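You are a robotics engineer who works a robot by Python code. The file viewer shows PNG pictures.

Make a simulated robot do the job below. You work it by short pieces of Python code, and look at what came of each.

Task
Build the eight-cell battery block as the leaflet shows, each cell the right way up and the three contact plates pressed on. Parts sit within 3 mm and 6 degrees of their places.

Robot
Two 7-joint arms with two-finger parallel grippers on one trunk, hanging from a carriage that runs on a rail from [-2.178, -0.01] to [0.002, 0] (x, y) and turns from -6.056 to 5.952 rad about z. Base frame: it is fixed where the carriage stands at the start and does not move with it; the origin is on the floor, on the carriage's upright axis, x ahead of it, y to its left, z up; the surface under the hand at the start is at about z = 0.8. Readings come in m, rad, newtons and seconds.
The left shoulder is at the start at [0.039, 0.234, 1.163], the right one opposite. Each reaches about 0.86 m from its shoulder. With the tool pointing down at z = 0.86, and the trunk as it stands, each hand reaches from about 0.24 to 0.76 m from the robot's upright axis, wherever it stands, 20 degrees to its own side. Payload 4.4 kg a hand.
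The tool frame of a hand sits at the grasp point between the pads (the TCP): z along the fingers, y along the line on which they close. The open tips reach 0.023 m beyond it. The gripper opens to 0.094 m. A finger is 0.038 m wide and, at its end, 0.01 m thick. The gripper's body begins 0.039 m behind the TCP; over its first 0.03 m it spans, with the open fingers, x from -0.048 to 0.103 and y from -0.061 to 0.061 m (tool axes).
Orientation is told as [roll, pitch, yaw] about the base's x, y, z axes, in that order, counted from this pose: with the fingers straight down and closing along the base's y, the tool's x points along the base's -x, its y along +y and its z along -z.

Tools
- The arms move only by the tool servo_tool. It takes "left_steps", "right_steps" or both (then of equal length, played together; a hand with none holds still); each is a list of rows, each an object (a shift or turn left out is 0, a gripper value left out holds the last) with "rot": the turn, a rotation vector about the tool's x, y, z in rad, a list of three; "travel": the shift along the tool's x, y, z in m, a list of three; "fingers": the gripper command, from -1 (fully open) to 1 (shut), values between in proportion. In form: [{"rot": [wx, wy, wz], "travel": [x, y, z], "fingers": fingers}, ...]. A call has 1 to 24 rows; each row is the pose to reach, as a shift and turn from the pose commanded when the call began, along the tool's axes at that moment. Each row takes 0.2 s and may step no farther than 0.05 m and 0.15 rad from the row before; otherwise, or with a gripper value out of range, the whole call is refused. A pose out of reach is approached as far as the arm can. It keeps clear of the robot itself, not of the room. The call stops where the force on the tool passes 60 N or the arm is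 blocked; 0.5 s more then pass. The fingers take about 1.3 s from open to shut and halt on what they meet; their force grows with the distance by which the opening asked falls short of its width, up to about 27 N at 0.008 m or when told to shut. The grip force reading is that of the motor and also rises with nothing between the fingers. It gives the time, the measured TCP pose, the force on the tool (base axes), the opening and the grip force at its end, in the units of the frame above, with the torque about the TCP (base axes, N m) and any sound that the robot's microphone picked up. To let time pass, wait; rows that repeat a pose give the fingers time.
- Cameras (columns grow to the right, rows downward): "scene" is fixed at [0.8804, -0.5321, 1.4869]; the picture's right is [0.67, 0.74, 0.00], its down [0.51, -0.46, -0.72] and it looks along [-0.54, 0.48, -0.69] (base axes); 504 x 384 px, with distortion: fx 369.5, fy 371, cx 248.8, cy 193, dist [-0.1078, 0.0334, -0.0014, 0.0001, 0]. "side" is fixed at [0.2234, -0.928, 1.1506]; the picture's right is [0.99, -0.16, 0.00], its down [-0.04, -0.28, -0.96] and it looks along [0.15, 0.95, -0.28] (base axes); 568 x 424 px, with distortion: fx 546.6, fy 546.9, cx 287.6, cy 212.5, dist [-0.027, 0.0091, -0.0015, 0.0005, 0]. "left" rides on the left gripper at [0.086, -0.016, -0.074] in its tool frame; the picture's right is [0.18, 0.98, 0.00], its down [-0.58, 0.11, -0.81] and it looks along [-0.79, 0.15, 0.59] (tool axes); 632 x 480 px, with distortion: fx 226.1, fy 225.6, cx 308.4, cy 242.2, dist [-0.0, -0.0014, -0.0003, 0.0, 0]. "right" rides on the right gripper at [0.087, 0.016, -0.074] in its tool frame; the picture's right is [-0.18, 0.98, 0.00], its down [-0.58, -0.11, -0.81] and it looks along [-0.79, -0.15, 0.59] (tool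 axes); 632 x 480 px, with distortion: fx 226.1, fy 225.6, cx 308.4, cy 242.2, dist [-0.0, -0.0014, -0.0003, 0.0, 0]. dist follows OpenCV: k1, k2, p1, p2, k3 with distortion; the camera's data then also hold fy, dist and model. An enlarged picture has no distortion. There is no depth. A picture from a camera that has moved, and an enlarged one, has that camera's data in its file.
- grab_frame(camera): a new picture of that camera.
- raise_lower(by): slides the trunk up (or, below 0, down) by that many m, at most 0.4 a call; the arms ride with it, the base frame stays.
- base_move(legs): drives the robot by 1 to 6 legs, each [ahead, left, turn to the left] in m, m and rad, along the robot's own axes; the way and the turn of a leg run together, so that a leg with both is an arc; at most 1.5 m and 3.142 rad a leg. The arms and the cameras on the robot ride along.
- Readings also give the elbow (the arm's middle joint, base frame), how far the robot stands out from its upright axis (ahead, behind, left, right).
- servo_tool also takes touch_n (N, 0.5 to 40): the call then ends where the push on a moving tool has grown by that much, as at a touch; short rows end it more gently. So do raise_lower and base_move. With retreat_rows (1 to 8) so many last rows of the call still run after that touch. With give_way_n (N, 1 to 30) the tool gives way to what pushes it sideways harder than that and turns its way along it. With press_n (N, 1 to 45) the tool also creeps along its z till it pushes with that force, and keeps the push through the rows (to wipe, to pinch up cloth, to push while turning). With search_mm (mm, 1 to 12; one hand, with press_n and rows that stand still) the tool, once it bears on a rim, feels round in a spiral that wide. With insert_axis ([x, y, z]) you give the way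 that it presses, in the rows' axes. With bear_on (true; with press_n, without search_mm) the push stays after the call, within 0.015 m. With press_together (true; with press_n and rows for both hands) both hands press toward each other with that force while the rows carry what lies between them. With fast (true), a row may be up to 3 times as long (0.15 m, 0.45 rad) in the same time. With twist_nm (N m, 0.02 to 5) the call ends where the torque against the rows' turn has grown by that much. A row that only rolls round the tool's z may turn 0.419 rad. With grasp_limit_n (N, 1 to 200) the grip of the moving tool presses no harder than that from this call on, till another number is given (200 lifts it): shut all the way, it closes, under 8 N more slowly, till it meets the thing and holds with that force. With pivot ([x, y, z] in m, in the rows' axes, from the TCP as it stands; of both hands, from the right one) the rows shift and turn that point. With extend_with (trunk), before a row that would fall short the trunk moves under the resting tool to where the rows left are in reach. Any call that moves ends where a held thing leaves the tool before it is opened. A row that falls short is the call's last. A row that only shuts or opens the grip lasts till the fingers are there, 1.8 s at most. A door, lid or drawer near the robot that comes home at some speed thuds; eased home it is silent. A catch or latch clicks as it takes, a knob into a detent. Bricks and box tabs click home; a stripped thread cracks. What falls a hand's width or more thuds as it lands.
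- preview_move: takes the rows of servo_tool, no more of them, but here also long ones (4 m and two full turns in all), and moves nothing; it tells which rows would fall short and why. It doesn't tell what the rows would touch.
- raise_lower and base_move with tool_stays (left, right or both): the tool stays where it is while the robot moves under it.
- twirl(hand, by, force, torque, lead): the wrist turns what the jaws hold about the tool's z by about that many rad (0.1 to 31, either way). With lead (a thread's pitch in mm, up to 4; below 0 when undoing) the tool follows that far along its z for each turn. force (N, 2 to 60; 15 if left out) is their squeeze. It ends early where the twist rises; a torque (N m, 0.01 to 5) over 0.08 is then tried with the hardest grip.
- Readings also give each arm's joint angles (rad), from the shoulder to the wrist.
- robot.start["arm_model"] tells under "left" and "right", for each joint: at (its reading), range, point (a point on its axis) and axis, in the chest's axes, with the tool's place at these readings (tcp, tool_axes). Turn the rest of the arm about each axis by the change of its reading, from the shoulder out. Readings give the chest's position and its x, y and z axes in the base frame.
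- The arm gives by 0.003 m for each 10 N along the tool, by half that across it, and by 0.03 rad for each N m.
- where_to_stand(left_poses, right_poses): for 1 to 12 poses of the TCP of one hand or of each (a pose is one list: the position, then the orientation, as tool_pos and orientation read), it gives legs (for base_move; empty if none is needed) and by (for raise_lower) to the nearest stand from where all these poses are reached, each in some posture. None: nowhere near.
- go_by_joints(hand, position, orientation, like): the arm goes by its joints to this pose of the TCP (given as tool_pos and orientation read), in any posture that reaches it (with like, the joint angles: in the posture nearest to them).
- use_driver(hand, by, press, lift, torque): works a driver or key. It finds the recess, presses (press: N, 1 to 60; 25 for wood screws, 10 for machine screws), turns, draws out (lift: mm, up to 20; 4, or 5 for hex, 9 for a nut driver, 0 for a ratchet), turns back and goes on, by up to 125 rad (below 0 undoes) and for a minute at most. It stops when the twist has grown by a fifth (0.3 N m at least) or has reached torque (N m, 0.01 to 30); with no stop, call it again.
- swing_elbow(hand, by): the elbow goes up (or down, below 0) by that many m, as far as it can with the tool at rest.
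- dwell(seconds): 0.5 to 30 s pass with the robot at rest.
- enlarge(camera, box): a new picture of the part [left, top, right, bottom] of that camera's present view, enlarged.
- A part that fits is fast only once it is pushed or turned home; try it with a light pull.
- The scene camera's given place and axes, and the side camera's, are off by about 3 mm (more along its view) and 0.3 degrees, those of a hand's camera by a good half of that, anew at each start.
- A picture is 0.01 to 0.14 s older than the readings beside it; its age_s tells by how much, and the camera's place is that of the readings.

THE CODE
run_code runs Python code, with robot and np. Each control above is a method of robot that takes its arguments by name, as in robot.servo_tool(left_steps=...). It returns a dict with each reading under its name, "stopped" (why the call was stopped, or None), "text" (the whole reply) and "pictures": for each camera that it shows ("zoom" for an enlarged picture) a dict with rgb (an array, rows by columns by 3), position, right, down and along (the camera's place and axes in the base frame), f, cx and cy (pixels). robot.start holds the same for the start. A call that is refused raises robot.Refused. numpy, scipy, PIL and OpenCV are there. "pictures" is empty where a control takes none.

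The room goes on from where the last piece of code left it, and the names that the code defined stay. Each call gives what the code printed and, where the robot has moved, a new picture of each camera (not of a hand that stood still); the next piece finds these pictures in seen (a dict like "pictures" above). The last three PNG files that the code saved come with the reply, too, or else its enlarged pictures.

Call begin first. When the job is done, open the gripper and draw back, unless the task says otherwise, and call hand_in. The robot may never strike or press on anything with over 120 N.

Request:
begin()

```text
The code runs in /workdir/runs/start0.
t: 0.0
left_tool_pos: [0.4428, 0.0748, 1.1113]
left_orientation: [-0.001, 0.0, 0.001]
left_ft_force: [-0.2, -0.3, 0.1]
left_torque: [-0.01, 0.0, 0.01]
left_gripper_width: 0.0936
left_gripper_force: 0.0
left_joint angles: [1.447, 0.431, -1.091, 1.944, 1.621, -2.011, 1.497]
left_elbow: [0.3885, 0.3659, 1.1326]
right_tool_pos: [0.4625, -0.3407, 1.1337]
right_orientation: [-0.002, 0.0, -0.002]
right_ft_force: [0.3, -0.3, 0.0]
right_torque: [-0.02, -0.01, 0.0]
right_gripper_width: 0.094
right_gripper_force: 0.0
right_joint angles: [1.456, 1.047, -1.025, 1.915, 1.67, -2.011, 0.873]
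right_elbow: [0.2499, -0.5459, 1.153]
trunk travel left (down, up): [-0.3, 0.47]
robot x, y, heading: [-0.0005, 0.0018, 0.004]
stands out: [0.518, 0.094, 0.44, 0.626]
chest position: [-0.002, 0.0007, 1.1635]
chest axes: [[1.0, 0.0, 0.0], [0.0, 1.0, 0.0], [0.0, 0.0, 1.0]]
at 0 s; pictures: scene, right, left, side
```

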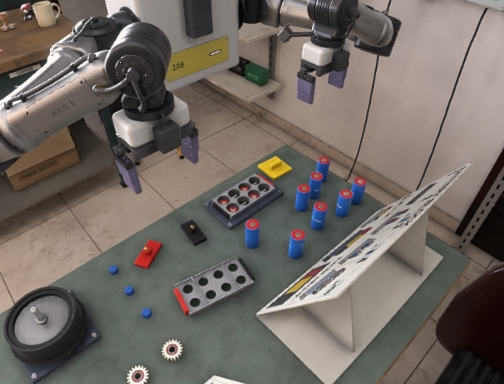

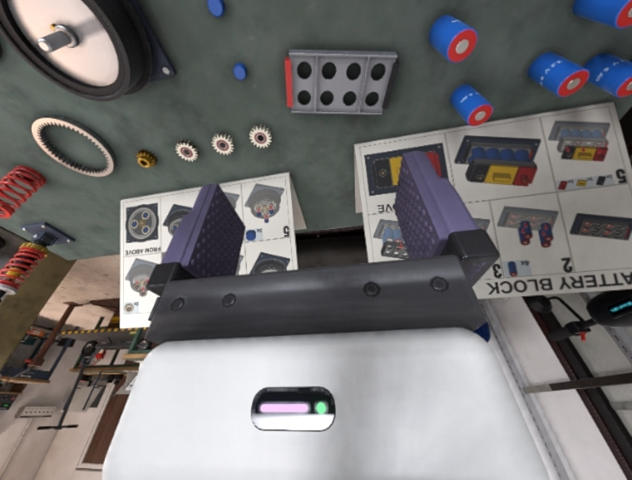

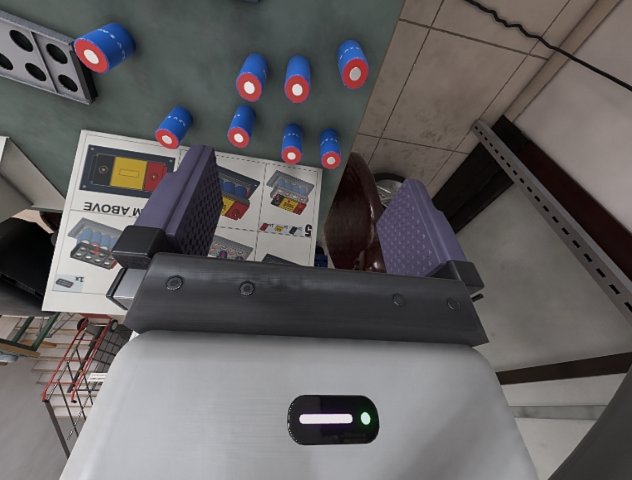

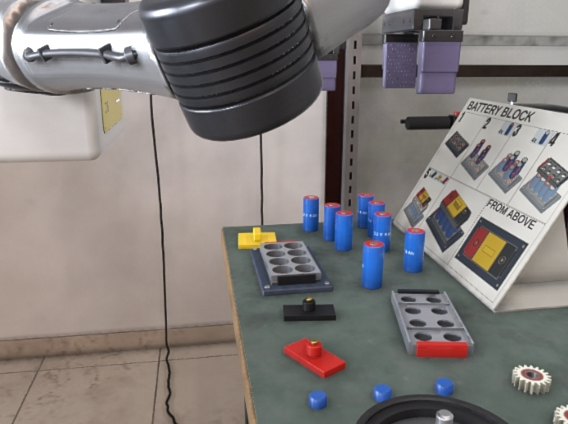

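```python
print(robot.start.keys())
print(robot.start['arm_model'])
for k,p in robot.start['pictures'].items():
    print(k,{a:(b if a!='rgb' else b.shape) for a,b in p.items()})
r=robot.enlarge(camera='side',box=[385,85,568,320])
r=robot.enlarge(camera='side',box=[220,180,440,340])
r=robot.enlarge(camera='scene',box=[170,130,380,280])
```

```text
dict_keys(['stopped', 'text', 't', 'left_tool_pos', 'left_orientation', 'left_ft_force', 'left_torque', 'left_gripper_width', 'left_gripper_force', 'left_joint angles', 'left_elbow', 'right_tool_pos', 'right_orientation', 'right_ft_force', 'right_torque', 'right_gripper_width', 'right_gripper_force', 'right_joint angles', 'right_elbow', 'trunk travel left (down, up)', 'robot x, y, heading', 'stands out', 'chest position', 'chest axes', 'pictures', 'arm_model'])
{'left': {'at': [1.4467, 0.43057, -1.09083, 1.94412, 1.62141, -2.00992, 1.49749], 'range': [[-1.15192, 2.96706], [-0.40143, 2.56563], [-2.56563, 2.56563], [0.03491, 2.51327], [-2.86234, 2.86234], [-2.00713, 2.00713], [-3.00197, 3.00197]], 'point': [[0.04, 0.1614, 0.0], [0.04, 0.2343, 0.0], [0.1413, 0.2812, -0.0126], [0.391, 0.3654, -0.0292], [0.429, 0.2744, 0.0165], [0.4436, 0.0745, 0.1106], [0.4436, 0.0745, 0.0556]], 'axis': [[0.0, -1.0, 0.0], [0.1237, 0.0, 0.9923], [-0.9018, -0.4173, 0.1124], [0.0815, -0.4197, -0.904], [-0.0662, 0.9027, -0.4251], [-0.9973, -0.0731, 0.0001], [0.0001, -0.0001, 1.0]], 'slides': [False, False, False, False, False, False, False], 'tcp': [0.4436, 0.0746, -0.0514], 'tool_axes': [[-1.0, 0.0, 0.0001], [0.0, 1.0, 0.0001], [-0.0001, 0.0001, -1.0]]}, 'right': {'at': [1.45613, 1.04702, -1.02538, 1.91375, 1.67045, -2.00992, 0.87249], 'range': [[-1.15192, 2.96706], [-0.40143, 2.56563], [-2.56563, 2.56563], [0.03491, 2.51327], [-2.86234, 2.86234], [-2.00713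, 2.00713], [-3.00197, 3.00197]], 'point': [[0.04, -0.1614, 0.0], [0.04, -0.2344, 0.0], [0.0958, -0.3316, -0.0064], [0.2509, -0.5453, -0.008], [0.3345, -0.494, 0.0391], [0.4632, -0.3404, 0.1332], [0.4632, -0.3405, 0.0782]], 'axis': [[0.0, -1.0, 0.0], [-0.1145, 0.0, -0.9934], [0.4969, -0.8659, -0.0573], [-0.3484, -0.2595, 0.9007], [0.5814, 0.6939, 0.4248], [0.7663, -0.6425, 0.0008], [0.0004, -0.0009, -1.0]], 'slides': [False, False, False, False, False, False, False], 'tcp': [0.4632, -0.3406, -0.0288], 'tool_axes': [[-1.0, -0.0006, -0.0004], [-0.0006, 1.0, -0.0009], [0.0004, -0.0009, -1.0]]}}
scene {'position': array([ 0.8804, -0.5321,  1.4869]), 'right': array([0.67  , 0.7423, 0.    ]), 'down': array([ 0.5127, -0.4627, -0.7232]), 'along': array([-0.5369,  0.4846, -0.6906]), 'f': 369.5, 'cx': 248.8, 'cy': 193.0, 'fy': 371.0, 'dist': array([-1.078e-01,  3.340e-02, -1.400e-03,  1.000e-04,  0.000e+00]), 'model': 'radial', 'age_s': 0.093, 'rgb': (384, 504, 3)}
right {'position': array([ 0.3748, -0.3259,  1.2091]), 'right': array([1.829e-01, 9.831e-01, 5.000e-04]), 'down': array([ 0.5814, -0.1086,  0.8064]), 'along': array([ 0.7928, -0.1471, -0.5914]), 'f': 226.1, 'cx': 308.4, 'cy': 242.2, 'fy': 225.6, 'dist': array([-0.    , -0.0014, -0.0003,  0.    ,  0.    ]), 'model': 'radial', 'age_s': 0.041, 'rgb': (480, 632, 3)}
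left {'position': array([0.3552, 0.0581, 1.1863]), 'right': array([-1.833e-01,  9.830e-01, -3.000e-04]), 'down': array([0.5819, 0.1088, 0.806 ]), 'along': array([ 0.7924,  0.1476, -0.592 ]), 'f': 226.1, 'cx': 308.4, 'cy': 242.2, 'fy': 225.6, 'dist': array([-0.    , -0.0014, -0.0003,  0.    ,  0.    ]), 'model': 'radial', 'age_s': 0.035, 'rgb': (480, 632, 3)}
side {'position': array([ 0.2234, -0.928 ,  1.1506]), 'right': array([ 0.9875, -0.1576,  0.    ]), 'down': array([-0.044 , -0.2757, -0.9602]), 'along': array([ 0.1514,  0.9482, -0.2792]), 'f': 546.6, 'cx': 287.6, 'cy': 212.5, 'fy': 546.9, 'dist': array([-0.027 ,  0.0091, -0.0015,  0.0005,  0.    ]), 'model': 'radial', 'age_s': 0.076, 'rgb': (424, 568, 3)}
at 0 s; pictures: 002_zoom.png, 003_zoom.png, 004_zoom.png
```

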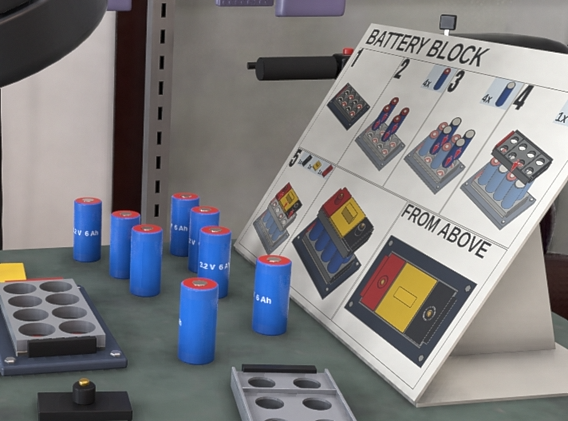

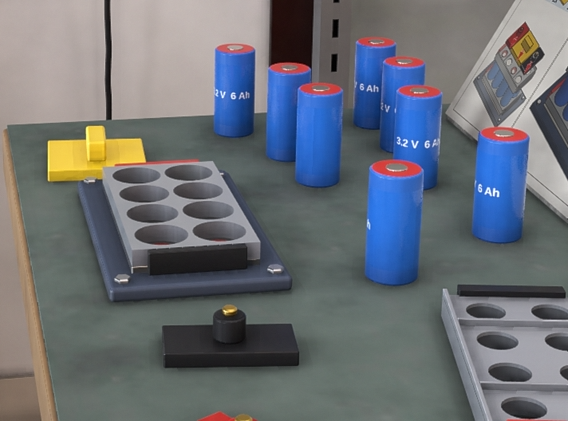

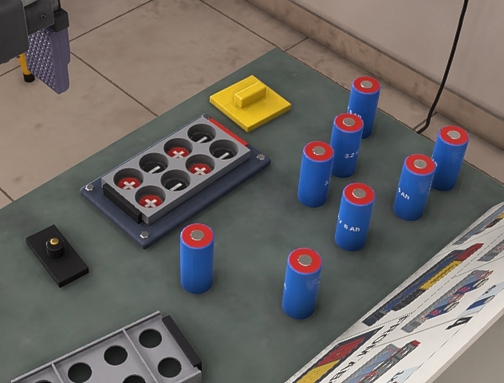

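```python
from PIL import Image
import cv2
def save(name,arr,rot=0):
    im=Image.fromarray(arr)
    if rot: im=im.rotate(rot,expand=True)
    im.save(name)
def zoom(cam,box,name,rot=0,scale=1):
    r=robot.enlarge(camera=cam,box=box)
    p=r['pictures']['zoom']
    im=Image.fromarray(p['rgb'])
    if rot: im=im.rotate(rot,expand=True)
    if scale!=1: im=im.resize((int(im.width*scale),int(im.height*scale)),Image.LANCZOS)
    im.save(name)
    return p
p=zoom('right',[480,95,632,215],'a.png',180,1.5)
p=zoom('right',[480,190,632,305],'b.png',180,1.5)
p=zoom('side',[435,110,568,210],'c.png',0,1.5)
print({a:(b if a!='rgb' else b.shape) for a,b in p.items()})
```

```text
{'position': array([ 0.2234, -0.928 ,  1.1506]), 'right': array([ 0.9875, -0.1576,  0.    ]), 'down': array([-0.044 , -0.2757, -0.9602]), 'along': array([ 0.1514,  0.9482, -0.2792]), 'f': 2290.7, 'cx': -616.4, 'cy': 430.8, 'age_s': 0.076, 'rgb': (421, 568, 3)}
at 0 s; pictures: a.png, b.png, c.png
```

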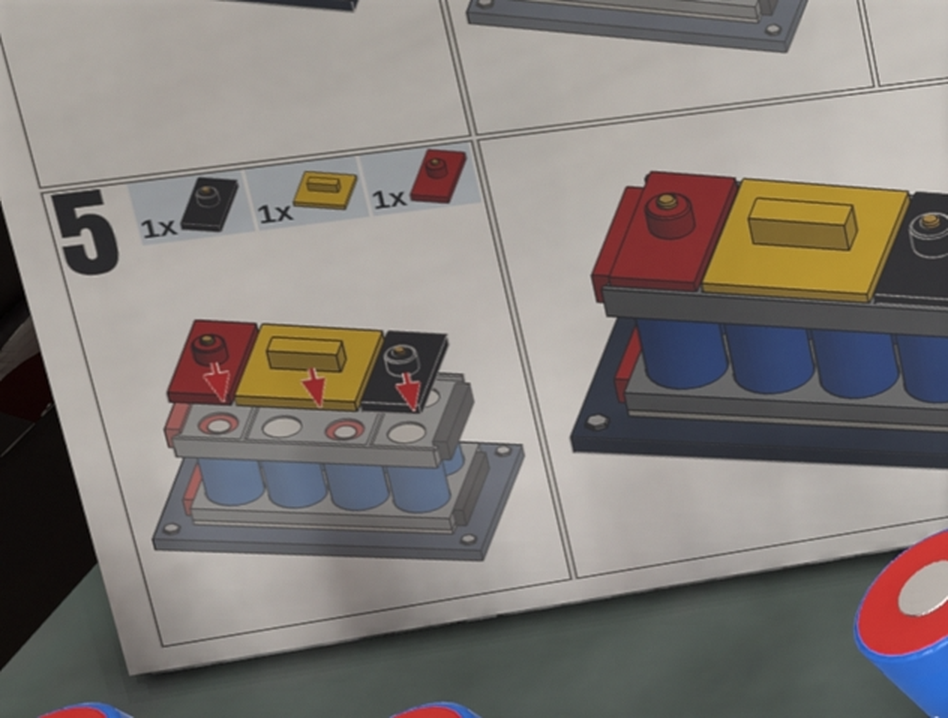

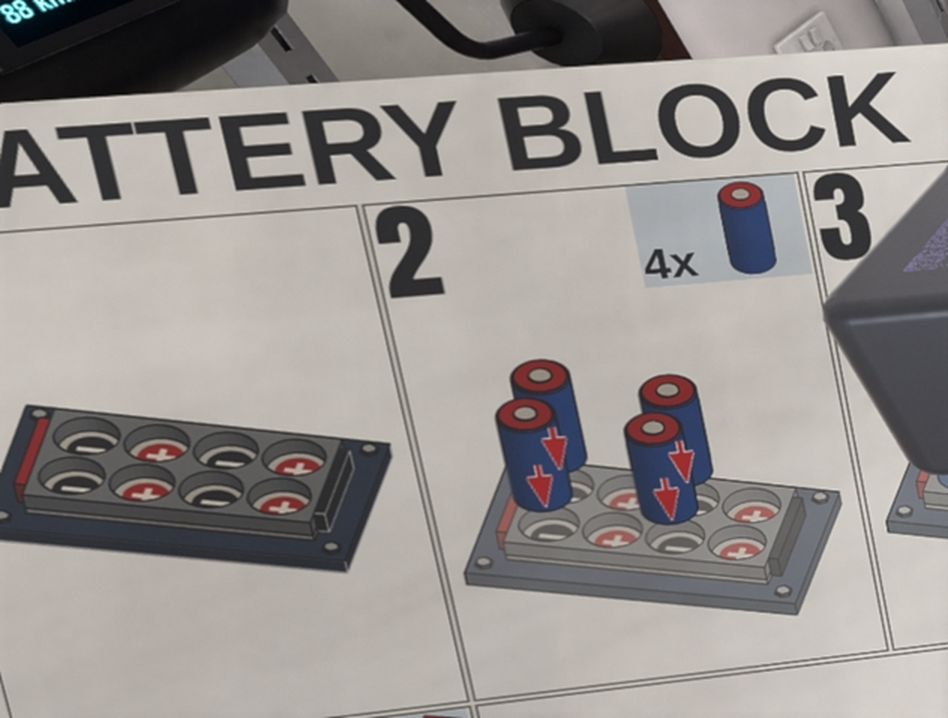

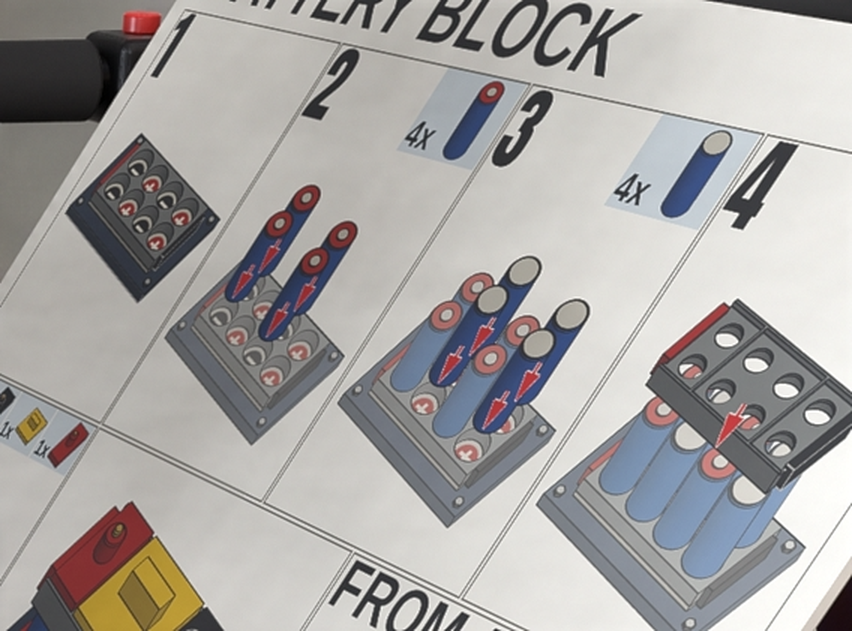

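```python
from scipy.spatial.transform import Rotation as Rot
from scipy.optimize import least_squares
np.set_printoptions(precision=4,suppress=True,linewidth=150)
def camK(p):
    K=np.array([[p['f'],0,p['cx']],[0,p.get('fy',p['f']),p['cy']],[0,0,1.]])
    d=np.array(p.get('dist',np.zeros(5)),float)
    R=np.array([p['right'],p['down'],p['along']],float)
    u,s,vt=np.linalg.svd(R);R=u@vt
    return K,d,R,np.array(p['position'],float)
def proj(p,X):
    K,d,R,c=camK(p);X=np.atleast_2d(X).astype(float)
    Y=(X-c)@R.T
    uv,_=cv2.projectPoints(Y.reshape(-1,1,3),np.zeros(3),np.zeros(3),K,d)
    return uv.reshape(-1,2)
def ray(p,uv):
    K,d,R,c=camK(p)
    n=cv2.undistortPoints(np.array(uv,float).reshape(-1,1,2),K,d).reshape(-1,2)
    v=np.c_[n,np.ones(len(n))]@R
    return c,v/np.linalg.norm(v,axis=1,keepdims=True)
def onz(p,uv,z):
    c,v=ray(p,uv);t=(z-c[2])/v[:,2]
    return (c+v*t[:,None]).squeeze()
def tri(obs):
    A=np.zeros((3,3));b=np.zeros(3);L=[]
    for p,uv in obs:
        c,v=ray(p,uv);v=v[0];M=np.eye(3)-np.outer(v,v);A+=M;b+=M@c;L.append((c,M))
    X=np.linalg.solve(A,b)
    return X,[round(float(np.linalg.norm(M@(X-c))),4) for c,M in L]
Z={}
Z['sc1']=zoom('scene',[195,145,300,235],'a.png',0,2)
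Z['si1']=zoom('side',[230,215,350,305],'b.png',0,2)
Z['r1']=zoom('right',[275,30,405,130],'c.png',0,1.5)
for k in Z: print(k,Z[k]['rgb'].shape,Z[k]['f'])
```

```text
sc1 (383, 504, 3) 1572.1
si1 (421, 568, 3) 2554.2
r1 (479, 632, 3) 1078.5
at 0 s; pictures: a.png, b.png, c.png
```

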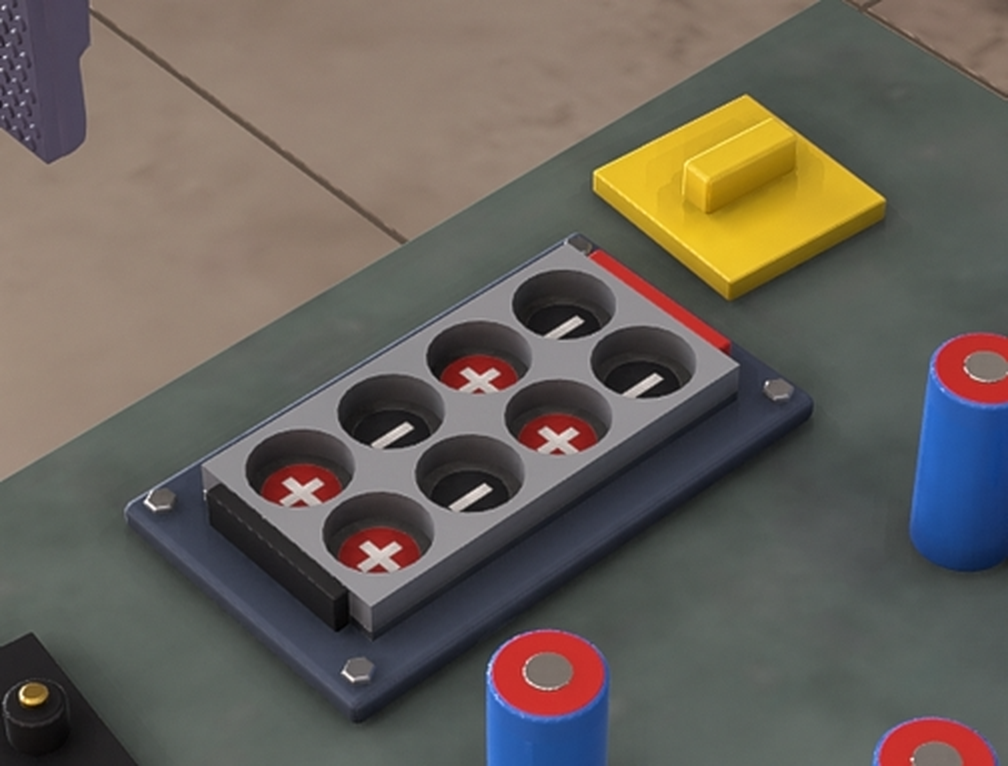

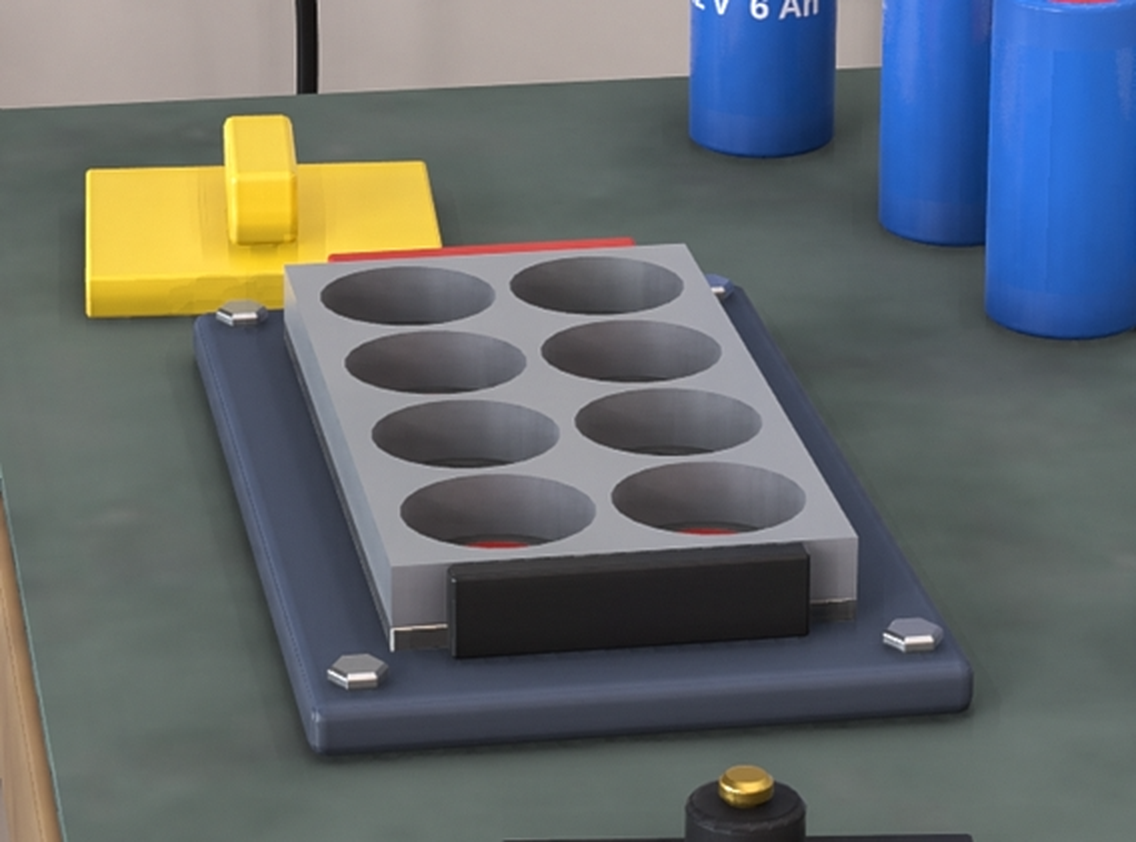

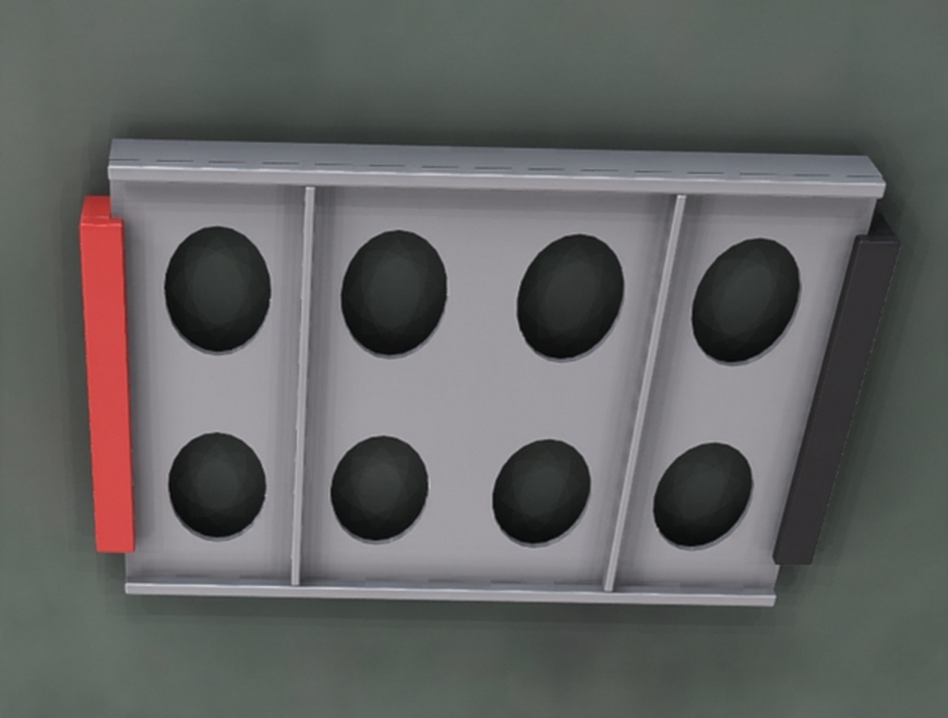

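```python
def px(u,s): return (np.array(u,float)+0.5)/s-0.5
a=[(563,303),(478,356),(391,411),(300,467),(643,362),(557,416),(469,473),(378,531)]
b=[(408,295),(436,362),(466,433),(498,510),(597,285),(631,351),(668,422),(708,498)]
PK=[]
for u,v in zip(a,b):
    X,e=tri([(Z['sc1'],px(u,2)),(Z['si1'],px(v,2))]);print(X,e);PK.append(X)
PK=np.array(PK)
print('corners')
for u,v in [((567,240),(285,265)),((739,364),(685,244)),((373,603),(857,537)),((203,465),(391,567)),((580,244),(240,310)),((778,388),(714,283)),((357,668),(912,630)),((160,498),(357,666)),((730,299),(443,300))]:
    print(tri([(Z['sc1'],px(u,2)),(Z['si1'],px(v,2))]))
Z['sc2']=zoom('scene',[235,145,385,265],'a.png',0,2)
Z['si2']=zoom('side',[295,185,435,295],'b.png',0,2)
Z['l2']=zoom('left',[60,0,390,190],'c.png',0,2)
```

```text
[ 0.3406 -0.0245  0.824 ] [0.001, 0.001]
[ 0.3409 -0.0607  0.8239] [0.001, 0.001]
[ 0.3413 -0.0965  0.8237] [0.0009, 0.0009]
[ 0.3416 -0.1325  0.8237] [0.0009, 0.0009]
[ 0.3769 -0.0243  0.8238] [0.0009, 0.0009]
[ 0.377  -0.0606  0.8239] [0.001, 0.001]
[ 0.3774 -0.0966  0.8237] [0.0009, 0.0009]
[ 0.3776 -0.1325  0.8237] [0.001, 0.001]
corners
(array([ 0.3194, -0.0031,  0.824 ]), [0.0013, 0.0013])
(array([ 0.3978, -0.0031,  0.8238]), [0.0011, 0.0011])
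(array([ 0.3989, -0.1523,  0.8235]), [0.0014, 0.0014])
(array([ 0.3208, -0.1531,  0.8231]), [0.0008, 0.0008])
(array([0.3119, 0.0098, 0.8105]), [0.0011, 0.0011])
(array([0.4054, 0.0073, 0.8119]), [0.0014, 0.0014])
(array([ 0.4059, -0.1648,  0.8113]), [0.0011, 0.0011])
(array([ 0.3135, -0.1648,  0.8112]), [0.001, 0.001])
(array([0.3559, 0.0362, 0.8002]), [0.0006, 0.0006])
at 0 s; pictures: a.png, b.png, c.png
```

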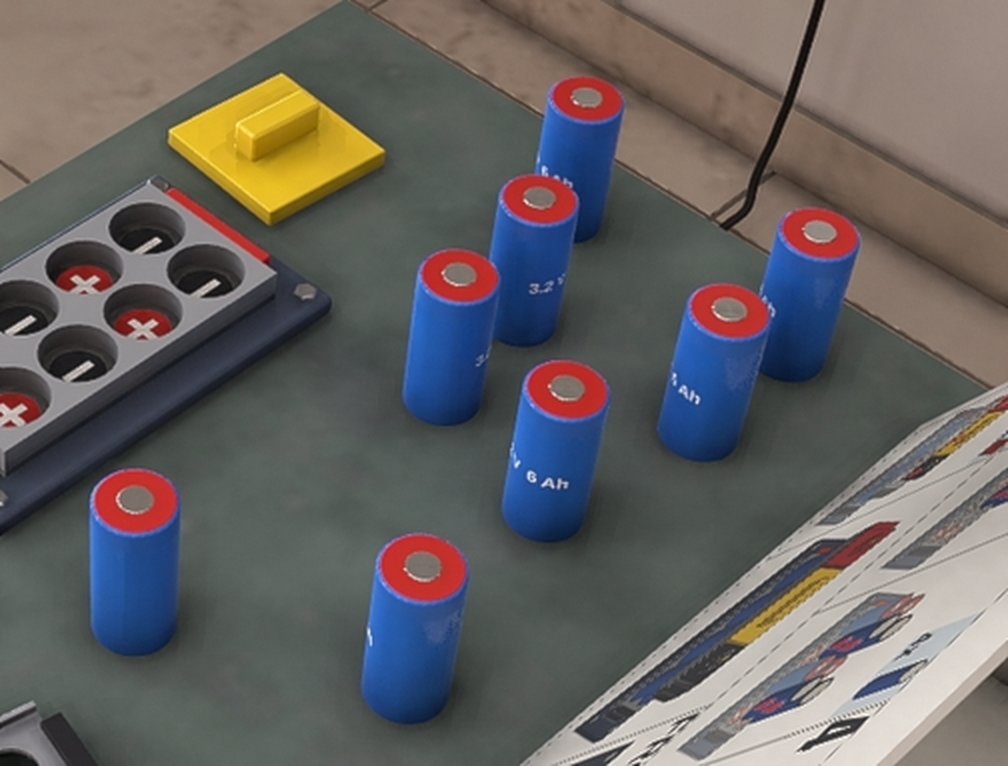

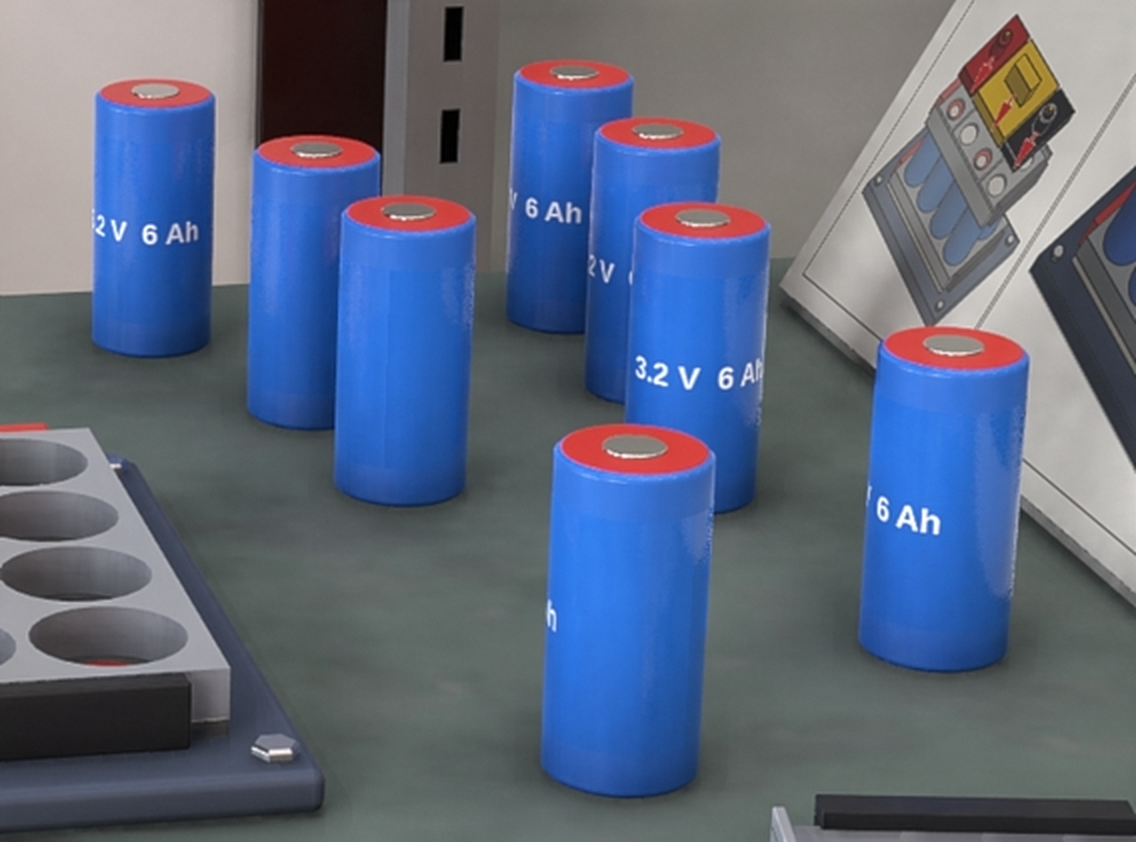

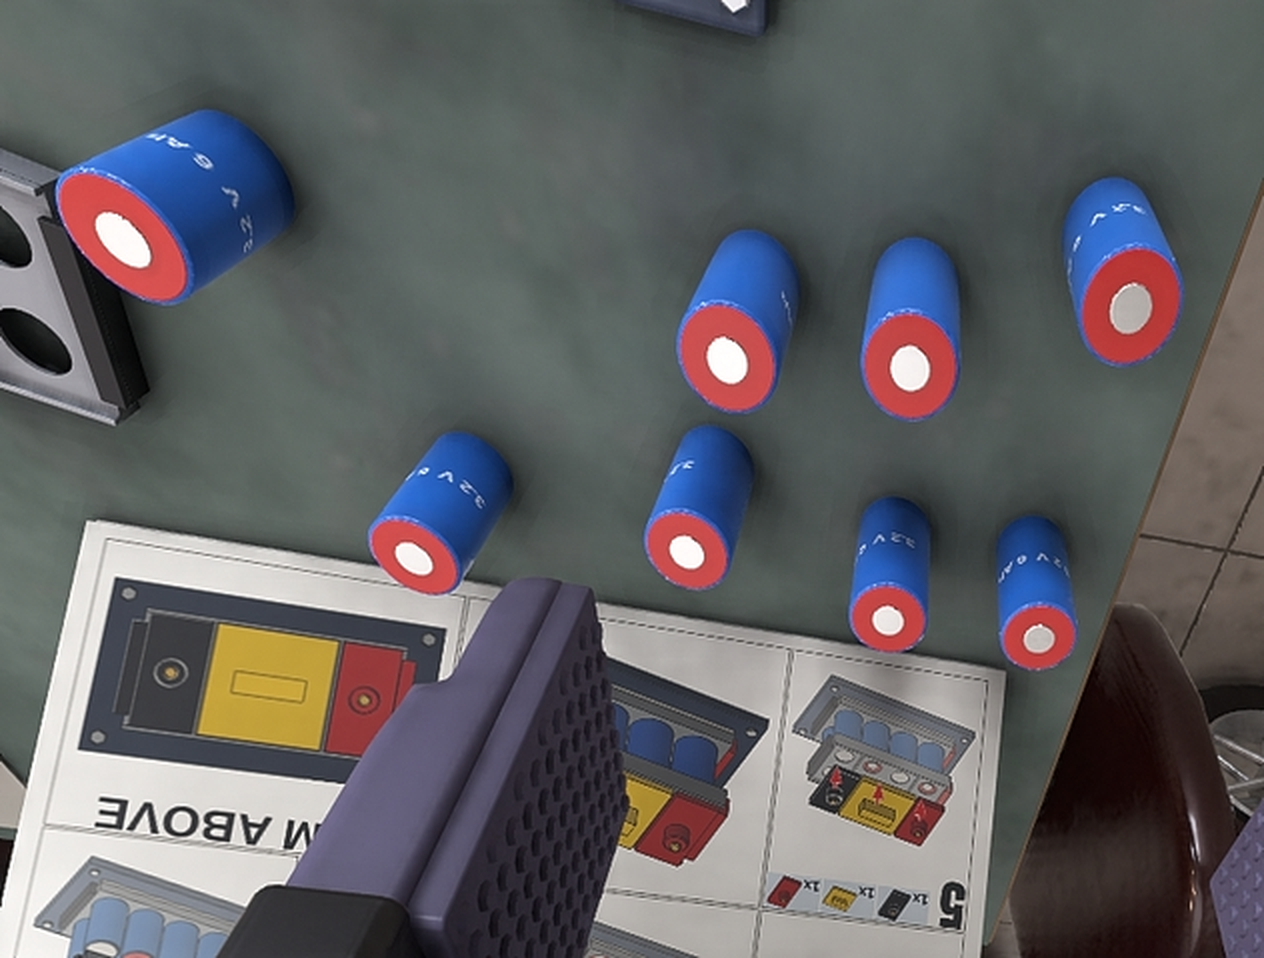

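```python
sc=[(586,97),(539,198),(459,274),(819,231),(729,308),(566,387),(135,499),(422,566)]
si=[(155,91),(316,149),(408,211),(574,72),(657,131),(703,217),(635,446),(954,345)]
lf=[(1131,308),(910,368),(727,360),(1039,638),(889,620),(686,552),(123,240),(413,558)]
CELL=[]
for u,v,w in zip(sc,si,lf):
    X,e=tri([(Z['sc2'],px(u,2)),(Z['si2'],px(v,2))])
    X2,e2=tri([(Z['sc2'],px(u,2)),(Z['si2'],px(v,2)),(Z['l2'],px(w,2))])
    print(X,e,X2,e2, onz(Z['l2'],px(w,2),X[2]));CELL.append(X2)
CELL=np.array(CELL)
# diameter
for i,(l,r_) in zip([6,7,0],[((553,470),(716,470)),((878,360),(1030,360)),((95,100),(215,100))]):
    c=Z['si2']['position'];d=(CELL[i]-c)@Z['si2']['along']
    print('dia',(r_[0]-l[0])/2*d/Z['si2']['f'])
print('bottom', tri([(Z['sc2'],px((133,624),2)),(Z['si2'],px((620,770),2))]))
Z['sc3']=zoom('scene',[120,205,270,325],'a.png',0,2)
Z['si3']=zoom('side',[270,270,490,400],'b.png',0,2)
Z['si4']=zoom('side',[385,170,568,320],'c.png',0,2)
```

```text
[0.4414 0.1354 0.8694] [0.0009, 0.0009] [0.4411 0.1315 0.8705] [0.0028, 0.0009, 0.0023] [0.4402 0.1297 0.8694]
[0.4702 0.0709 0.8693] [0.0007, 0.0007] [0.4698 0.067  0.8706] [0.0028, 0.0008, 0.0024] [0.4689 0.065  0.8693]
[0.4789 0.013  0.8693] [0.0009, 0.0009] [0.4784 0.0091 0.8708] [0.003, 0.001, 0.0025] [0.4775 0.0068 0.8693]
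[0.5582 0.1377 0.8694] [0.001, 0.001] [0.5578 0.1339 0.8704] [0.0028, 0.0008, 0.0023] [0.5569 0.132  0.8694]
[0.5614 0.0752 0.8693] [0.0011, 0.0011] [0.5609 0.0715 0.8705] [0.0029, 0.001, 0.0023] [0.5602 0.0696 0.8693]
[ 0.5471 -0.0043  0.8697] [0.001, 0.001] [ 0.5463 -0.0079  0.871 ] [0.003, 0.001, 0.0024] [ 0.5455 -0.0101  0.8697]
[ 0.4806 -0.1599  0.8694] [0.001, 0.001] [ 0.4796 -0.1629  0.871 ] [0.0029, 0.0014, 0.0028] [ 0.4785 -0.1664  0.8694]
[ 0.5693 -0.1074  0.8694] [0.001, 0.001] [ 0.5682 -0.1106  0.8708] [0.003, 0.0011, 0.0027] [ 0.5674 -0.1133  0.8694]
dia 0.03286519599782816
dia 0.03294238932006212
dia 0.03205019375546588
bottom (array([ 0.4804, -0.16  ,  0.7985]), [0.0012, 0.0012])
at 0 s; pictures: a.png, b.png, c.png
```

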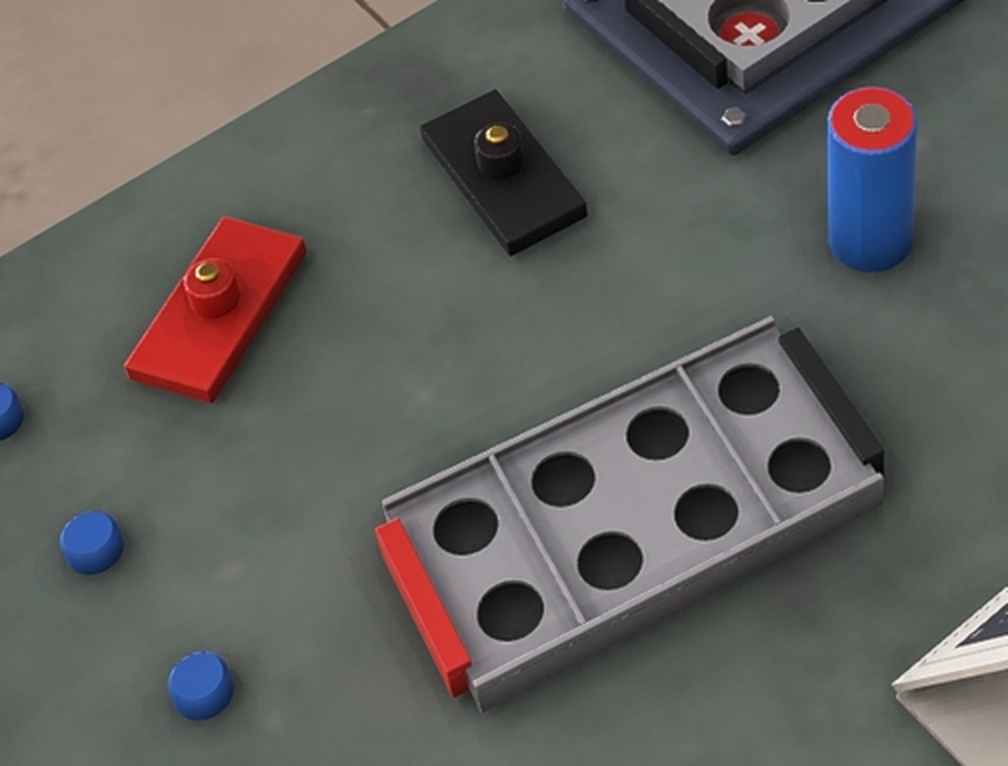

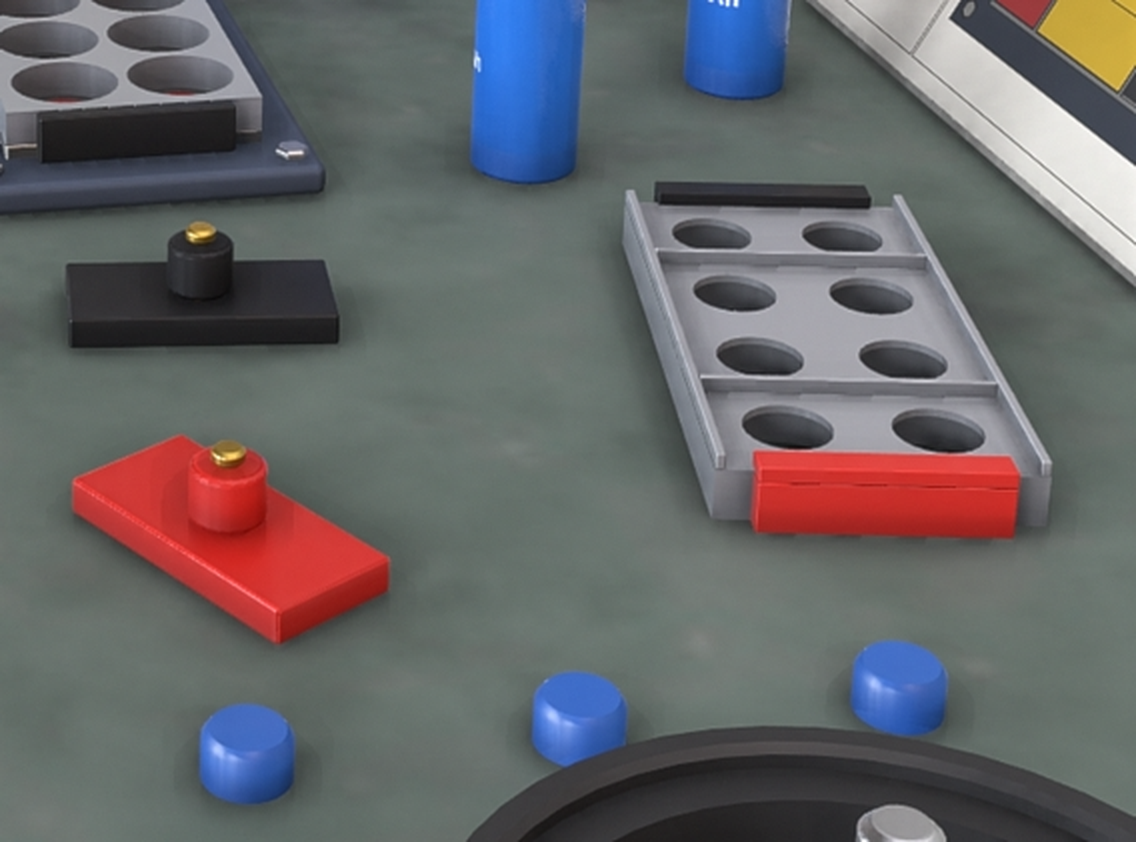

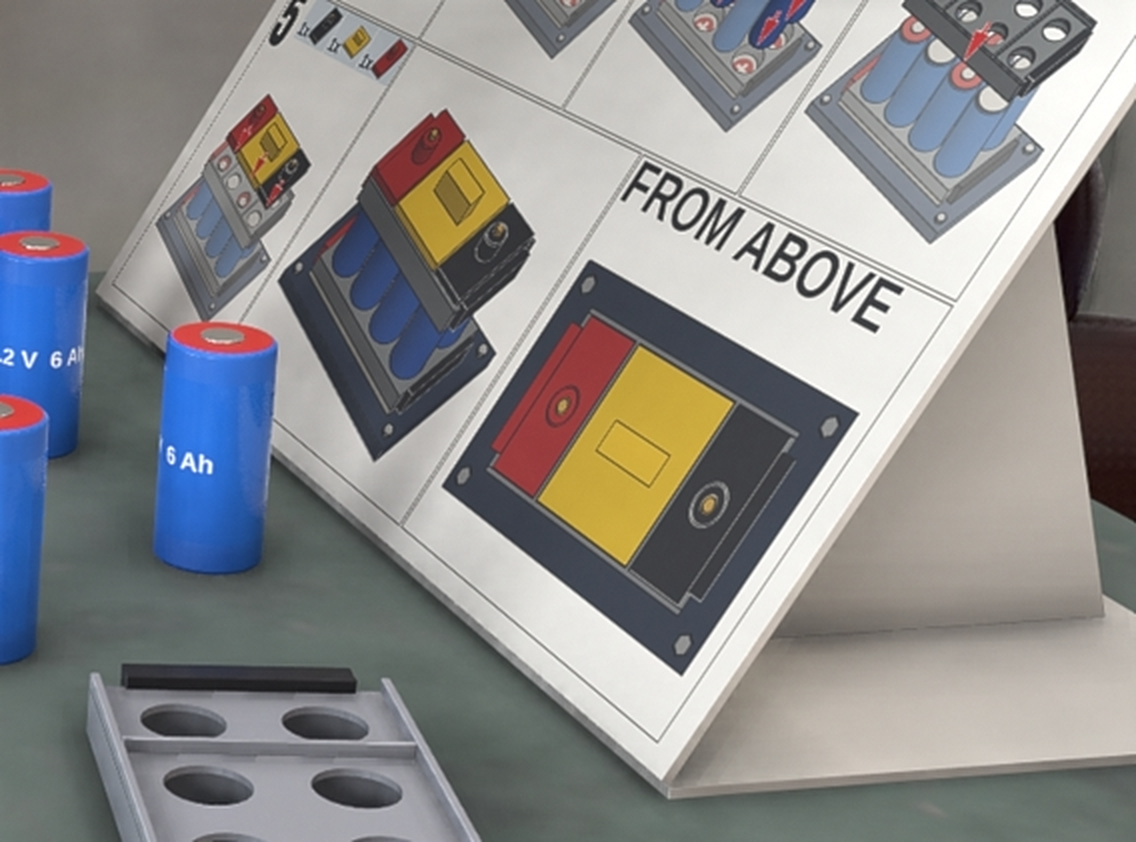

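```python
R0=np.diag([-1.,1,-1])
def Rof(rpy): return Rot.from_euler('xyz',rpy).as_matrix()@R0
def rpyof(R): return Rot.from_matrix(R@R0).as_euler('xyz')
def Ryaw(d): return Rof([0,0,np.radians(d)])
S={'last':robot.start}
def upd(r):
    S['last']=r
    return r
def pose(h,r=None):
    r=r or S['last']
    return np.array(r[h+'_tool_pos'],float),Rof(r[h+'_orientation'])
def brief(r=None,hs=('left','right')):
    r=r or S['last']
    for h in hs:
        print(h[0].upper(),'t',r['t'],'p',np.array(r[h+'_tool_pos']),'rpy',np.degrees(r[h+'_orientation']).round(1),'F',r[h+'_ft_force'],'T',r[h+'_torque'],'w',r[h+'_gripper_width'],'gf',r[h+'_gripper_force'],'q',np.array(r[h+'_joint angles']).round(2))
    if r['stopped']: print('STOPPED:',r['stopped'])
    for k in r:
        if 'sound' in k or 'hear' in k: print(k,r[k])
def mkrows(p0,Ra,p1,Rb,step=0.03,rstep=0.12,n=None,fingers=None):
    d=Ra.T@(np.array(p1)-p0);w=Rot.from_matrix(Ra.T@Rb).as_rotvec()
    if n is None: n=int(max(1,np.ceil(np.linalg.norm(d)/step),np.ceil(np.linalg.norm(w)/rstep)))
    rows=[]
    for i in range(1,n+1):
        row={'rot':(w*i/n).tolist(),'travel':(d*i/n).tolist()}
        if fingers is not None: row['fingers']=fingers
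        rows.append(row)
    return rows
def prev(h,p1,Rb):
    p0,Ra=pose(h)
    rows=mkrows(p0,Ra,p1,Rb,n=8)
    r=robot.preview_move(**{h+'_steps':rows})
    return r['text']
print(prev('left',[0.42,0.30,1.08],Ryaw(0)))
print(prev('right',[0.36,-0.08,0.9],Ryaw(0)))
print(prev('right',[0.36,-0.08,0.9],Ryaw(90)))
print(prev('right',[0.36,-0.08,0.9],Ryaw(-90)))
print(prev('right',[0.55,-0.0,0.87],Ryaw(0)))
print(robot.start['text'])
```

```text
every row is in reach
every row is in reach
every row is in reach
right hand would fall short: row 8 (row 8: joint 6, 7 at its end (1 is at the shoulder); short by 0.006 m and 0.035 rad; another posture of the arm reaches the last pose; with extend_with the robot looks for a place from which the rows are in reach)
every row is in reach
t: 0.0
left_tool_pos: [0.4428, 0.0748, 1.1113]
left_orientation: [-0.001, 0.0, 0.001]
left_ft_force: [-0.2, -0.3, 0.1]
left_torque: [-0.01, 0.0, 0.01]
left_gripper_width: 0.0936
left_gripper_force: 0.0
left_joint angles: [1.447, 0.431, -1.091, 1.944, 1.621, -2.011, 1.497]
left_elbow: [0.3885, 0.3659, 1.1326]
right_tool_pos: [0.4625, -0.3407, 1.1337]
right_orientation: [-0.002, 0.0, -0.002]
right_ft_force: [0.3, -0.3, 0.0]
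right_torque: [-0.02, -0.01, 0.0]
right_gripper_width: 0.094
right_gripper_force: 0.0
right_joint angles: [1.456, 1.047, -1.025, 1.915, 1.67, -2.011, 0.873]
right_elbow: [0.2499, -0.5459, 1.153]
trunk travel left (down, up): [-0.3, 0.47]
robot x, y, heading: [-0.0005, 0.0018, 0.004]
stands out: [0.518, 0.094, 0.44, 0.626]
chest position: [-0.002, 0.0007, 1.1635]
chest axes: [[1.0, 0.0, 0.0], [0.0, 1.0, 0.0], [0.0, 0.0, 1.0]]
at 0 s; pictures: scene, side
```

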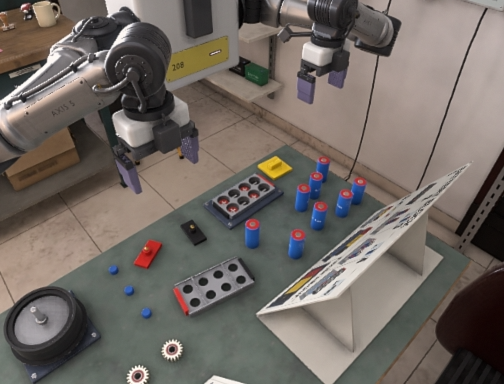

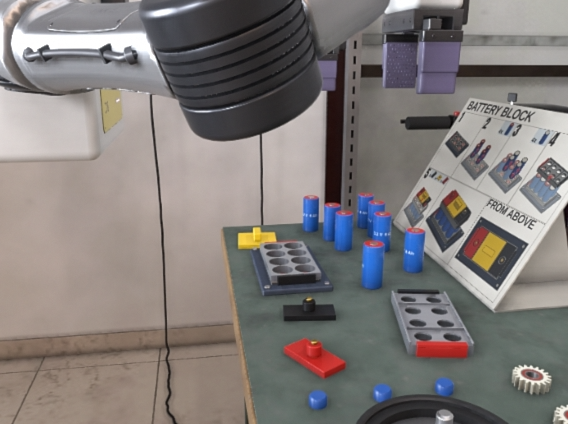

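```python
def servo(**kw):
    return upd(robot.servo_tool(**kw))
def move(h,p1,Rb=None,step=0.03,rstep=0.12,fingers=None,hold=0,**kw):
    for it in range(6):
        p0,Ra=pose(h)
        Rt=Ra if Rb is None else Rb
        d=np.array(p1,float)-p0;w=Rot.from_matrix(Ra.T@Rt).as_rotvec()
        n=int(max(1,np.ceil(np.linalg.norm(d)/step),np.ceil(np.linalg.norm(w)/rstep)))
        rows=mkrows(p0,Ra,p1,Rt,n=n,fingers=fingers)
        last=len(rows)+hold<=24
        rows=(rows+[rows[-1]]*hold) if last else rows[:min(24,len(rows)-1)]
        r=servo(**{h+'_steps':rows},**kw)
        if r['stopped']:
            print('STOPPED',r['stopped']);return r
        if last: break
    return r
def err(h,p1,Rb):
    p,R=pose(h);return (p-np.array(p1))*1000,np.degrees(Rot.from_matrix(R@Rb.T).as_rotvec())
def fine(h,p1,Rb,tol=0.0004,rtol=0.25,n=3,**kw):
    for i in range(n):
        e,a=err(h,p1,Rb)
        if np.linalg.norm(e)<tol*1000 and np.linalg.norm(a)<rtol: break
        r=move(h,p1,Rb,hold=1,**kw)
        if r['stopped']: break
    return err(h,p1,Rb)
r=move('left',[0.42,0.30,1.08],Ryaw(0));brief()
r=move('right',[0.36,-0.08,0.98],Ryaw(0));brief()
print(r['text'])
print(fine('right',[0.36,-0.08,0.98],Ryaw(0)))
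```

```text
L t 2.1 p [0.4195 0.3007 1.0812] rpy [-0.2  0.  -0.1] F [-0.3, 0.4, 0.1] T [0.02, 0.0, -0.01] w 0.0936 gf 0.0 q [ 1.55  1.12 -1.31  2.14  1.7  -1.78  1.03]
R t 2.1 p [ 0.4625 -0.3408  1.1337] rpy [-0.1  0.  -0.1] F [0.2, 0.1, -0.2] T [0.01, -0.02, 0.0] w 0.094 gf 0.1 q [ 1.44  1.05 -1.02  1.92  1.66 -2.    0.87]
L t 5.5 p [0.4199 0.3009 1.0809] rpy [-0.1  0.   0.1] F [0.0, 0.1, 0.0] T [0.02, 0.01, -0.02] w 0.0936 gf 0.1 q [ 1.52  1.12 -1.29  2.14  1.68 -1.78  1.03]
R t 5.5 p [ 0.3617 -0.0818  0.9787] rpy [-0.1  0.  -0.1] F [0.2, -0.3, -0.2] T [-0.01, -0.01, 0.01] w 0.094 gf 0.0 q [ 1.38  0.56 -1.47  2.26  1.44 -1.67  1.68]
t: 5.5
left_tool_pos: [0.4199, 0.3009, 1.0809]
left_orientation: [-0.001, 0.0, 0.001]
left_ft_force: [0.0, 0.1, 0.0]
left_torque: [0.02, 0.01, -0.02]
left_gripper_width: 0.0936
left_gripper_force: 0.1
left_joint angles: [1.515, 1.117, -1.29, 2.145, 1.677, -1.778, 1.035]
left_elbow: [0.2283, 0.5587, 1.1745]
right_tool_pos: [0.3617, -0.0818, 0.9787]
right_orientation: [-0.002, 0.0, -0.002]
right_ft_force: [0.2, -0.3, -0.2]
right_torque: [-0.01, -0.01, 0.01]
right_gripper_width: 0.094
right_gripper_force: 0.0
right_joint angles: [1.375, 0.56, -1.471, 2.26, 1.438, -1.672, 1.684]
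right_elbow: [0.3679, -0.4058, 1.1128]
right joints allow a turn about the tool's z of: [1.396, -4.712]
trunk travel left (down, up): [-0.306, 0.464]
robot x, y, heading: [-0.0005, 0.0018, 0.004]
stands out: [0.473, 0.094, 0.632, 0.473]
chest position: [-0.0005, 0.0002, 1.1741]
chest axes: [[1.0, 0.0, 0.0], [0.0, 1.0, 0.0001], [0.0, -0.0001, 1.0]]
(array([-1.7, -0.9,  1.2]), array([ 0.6305, -0.0541,  0.5733]))
at 8 s; pictures: scene, right, left, side
```

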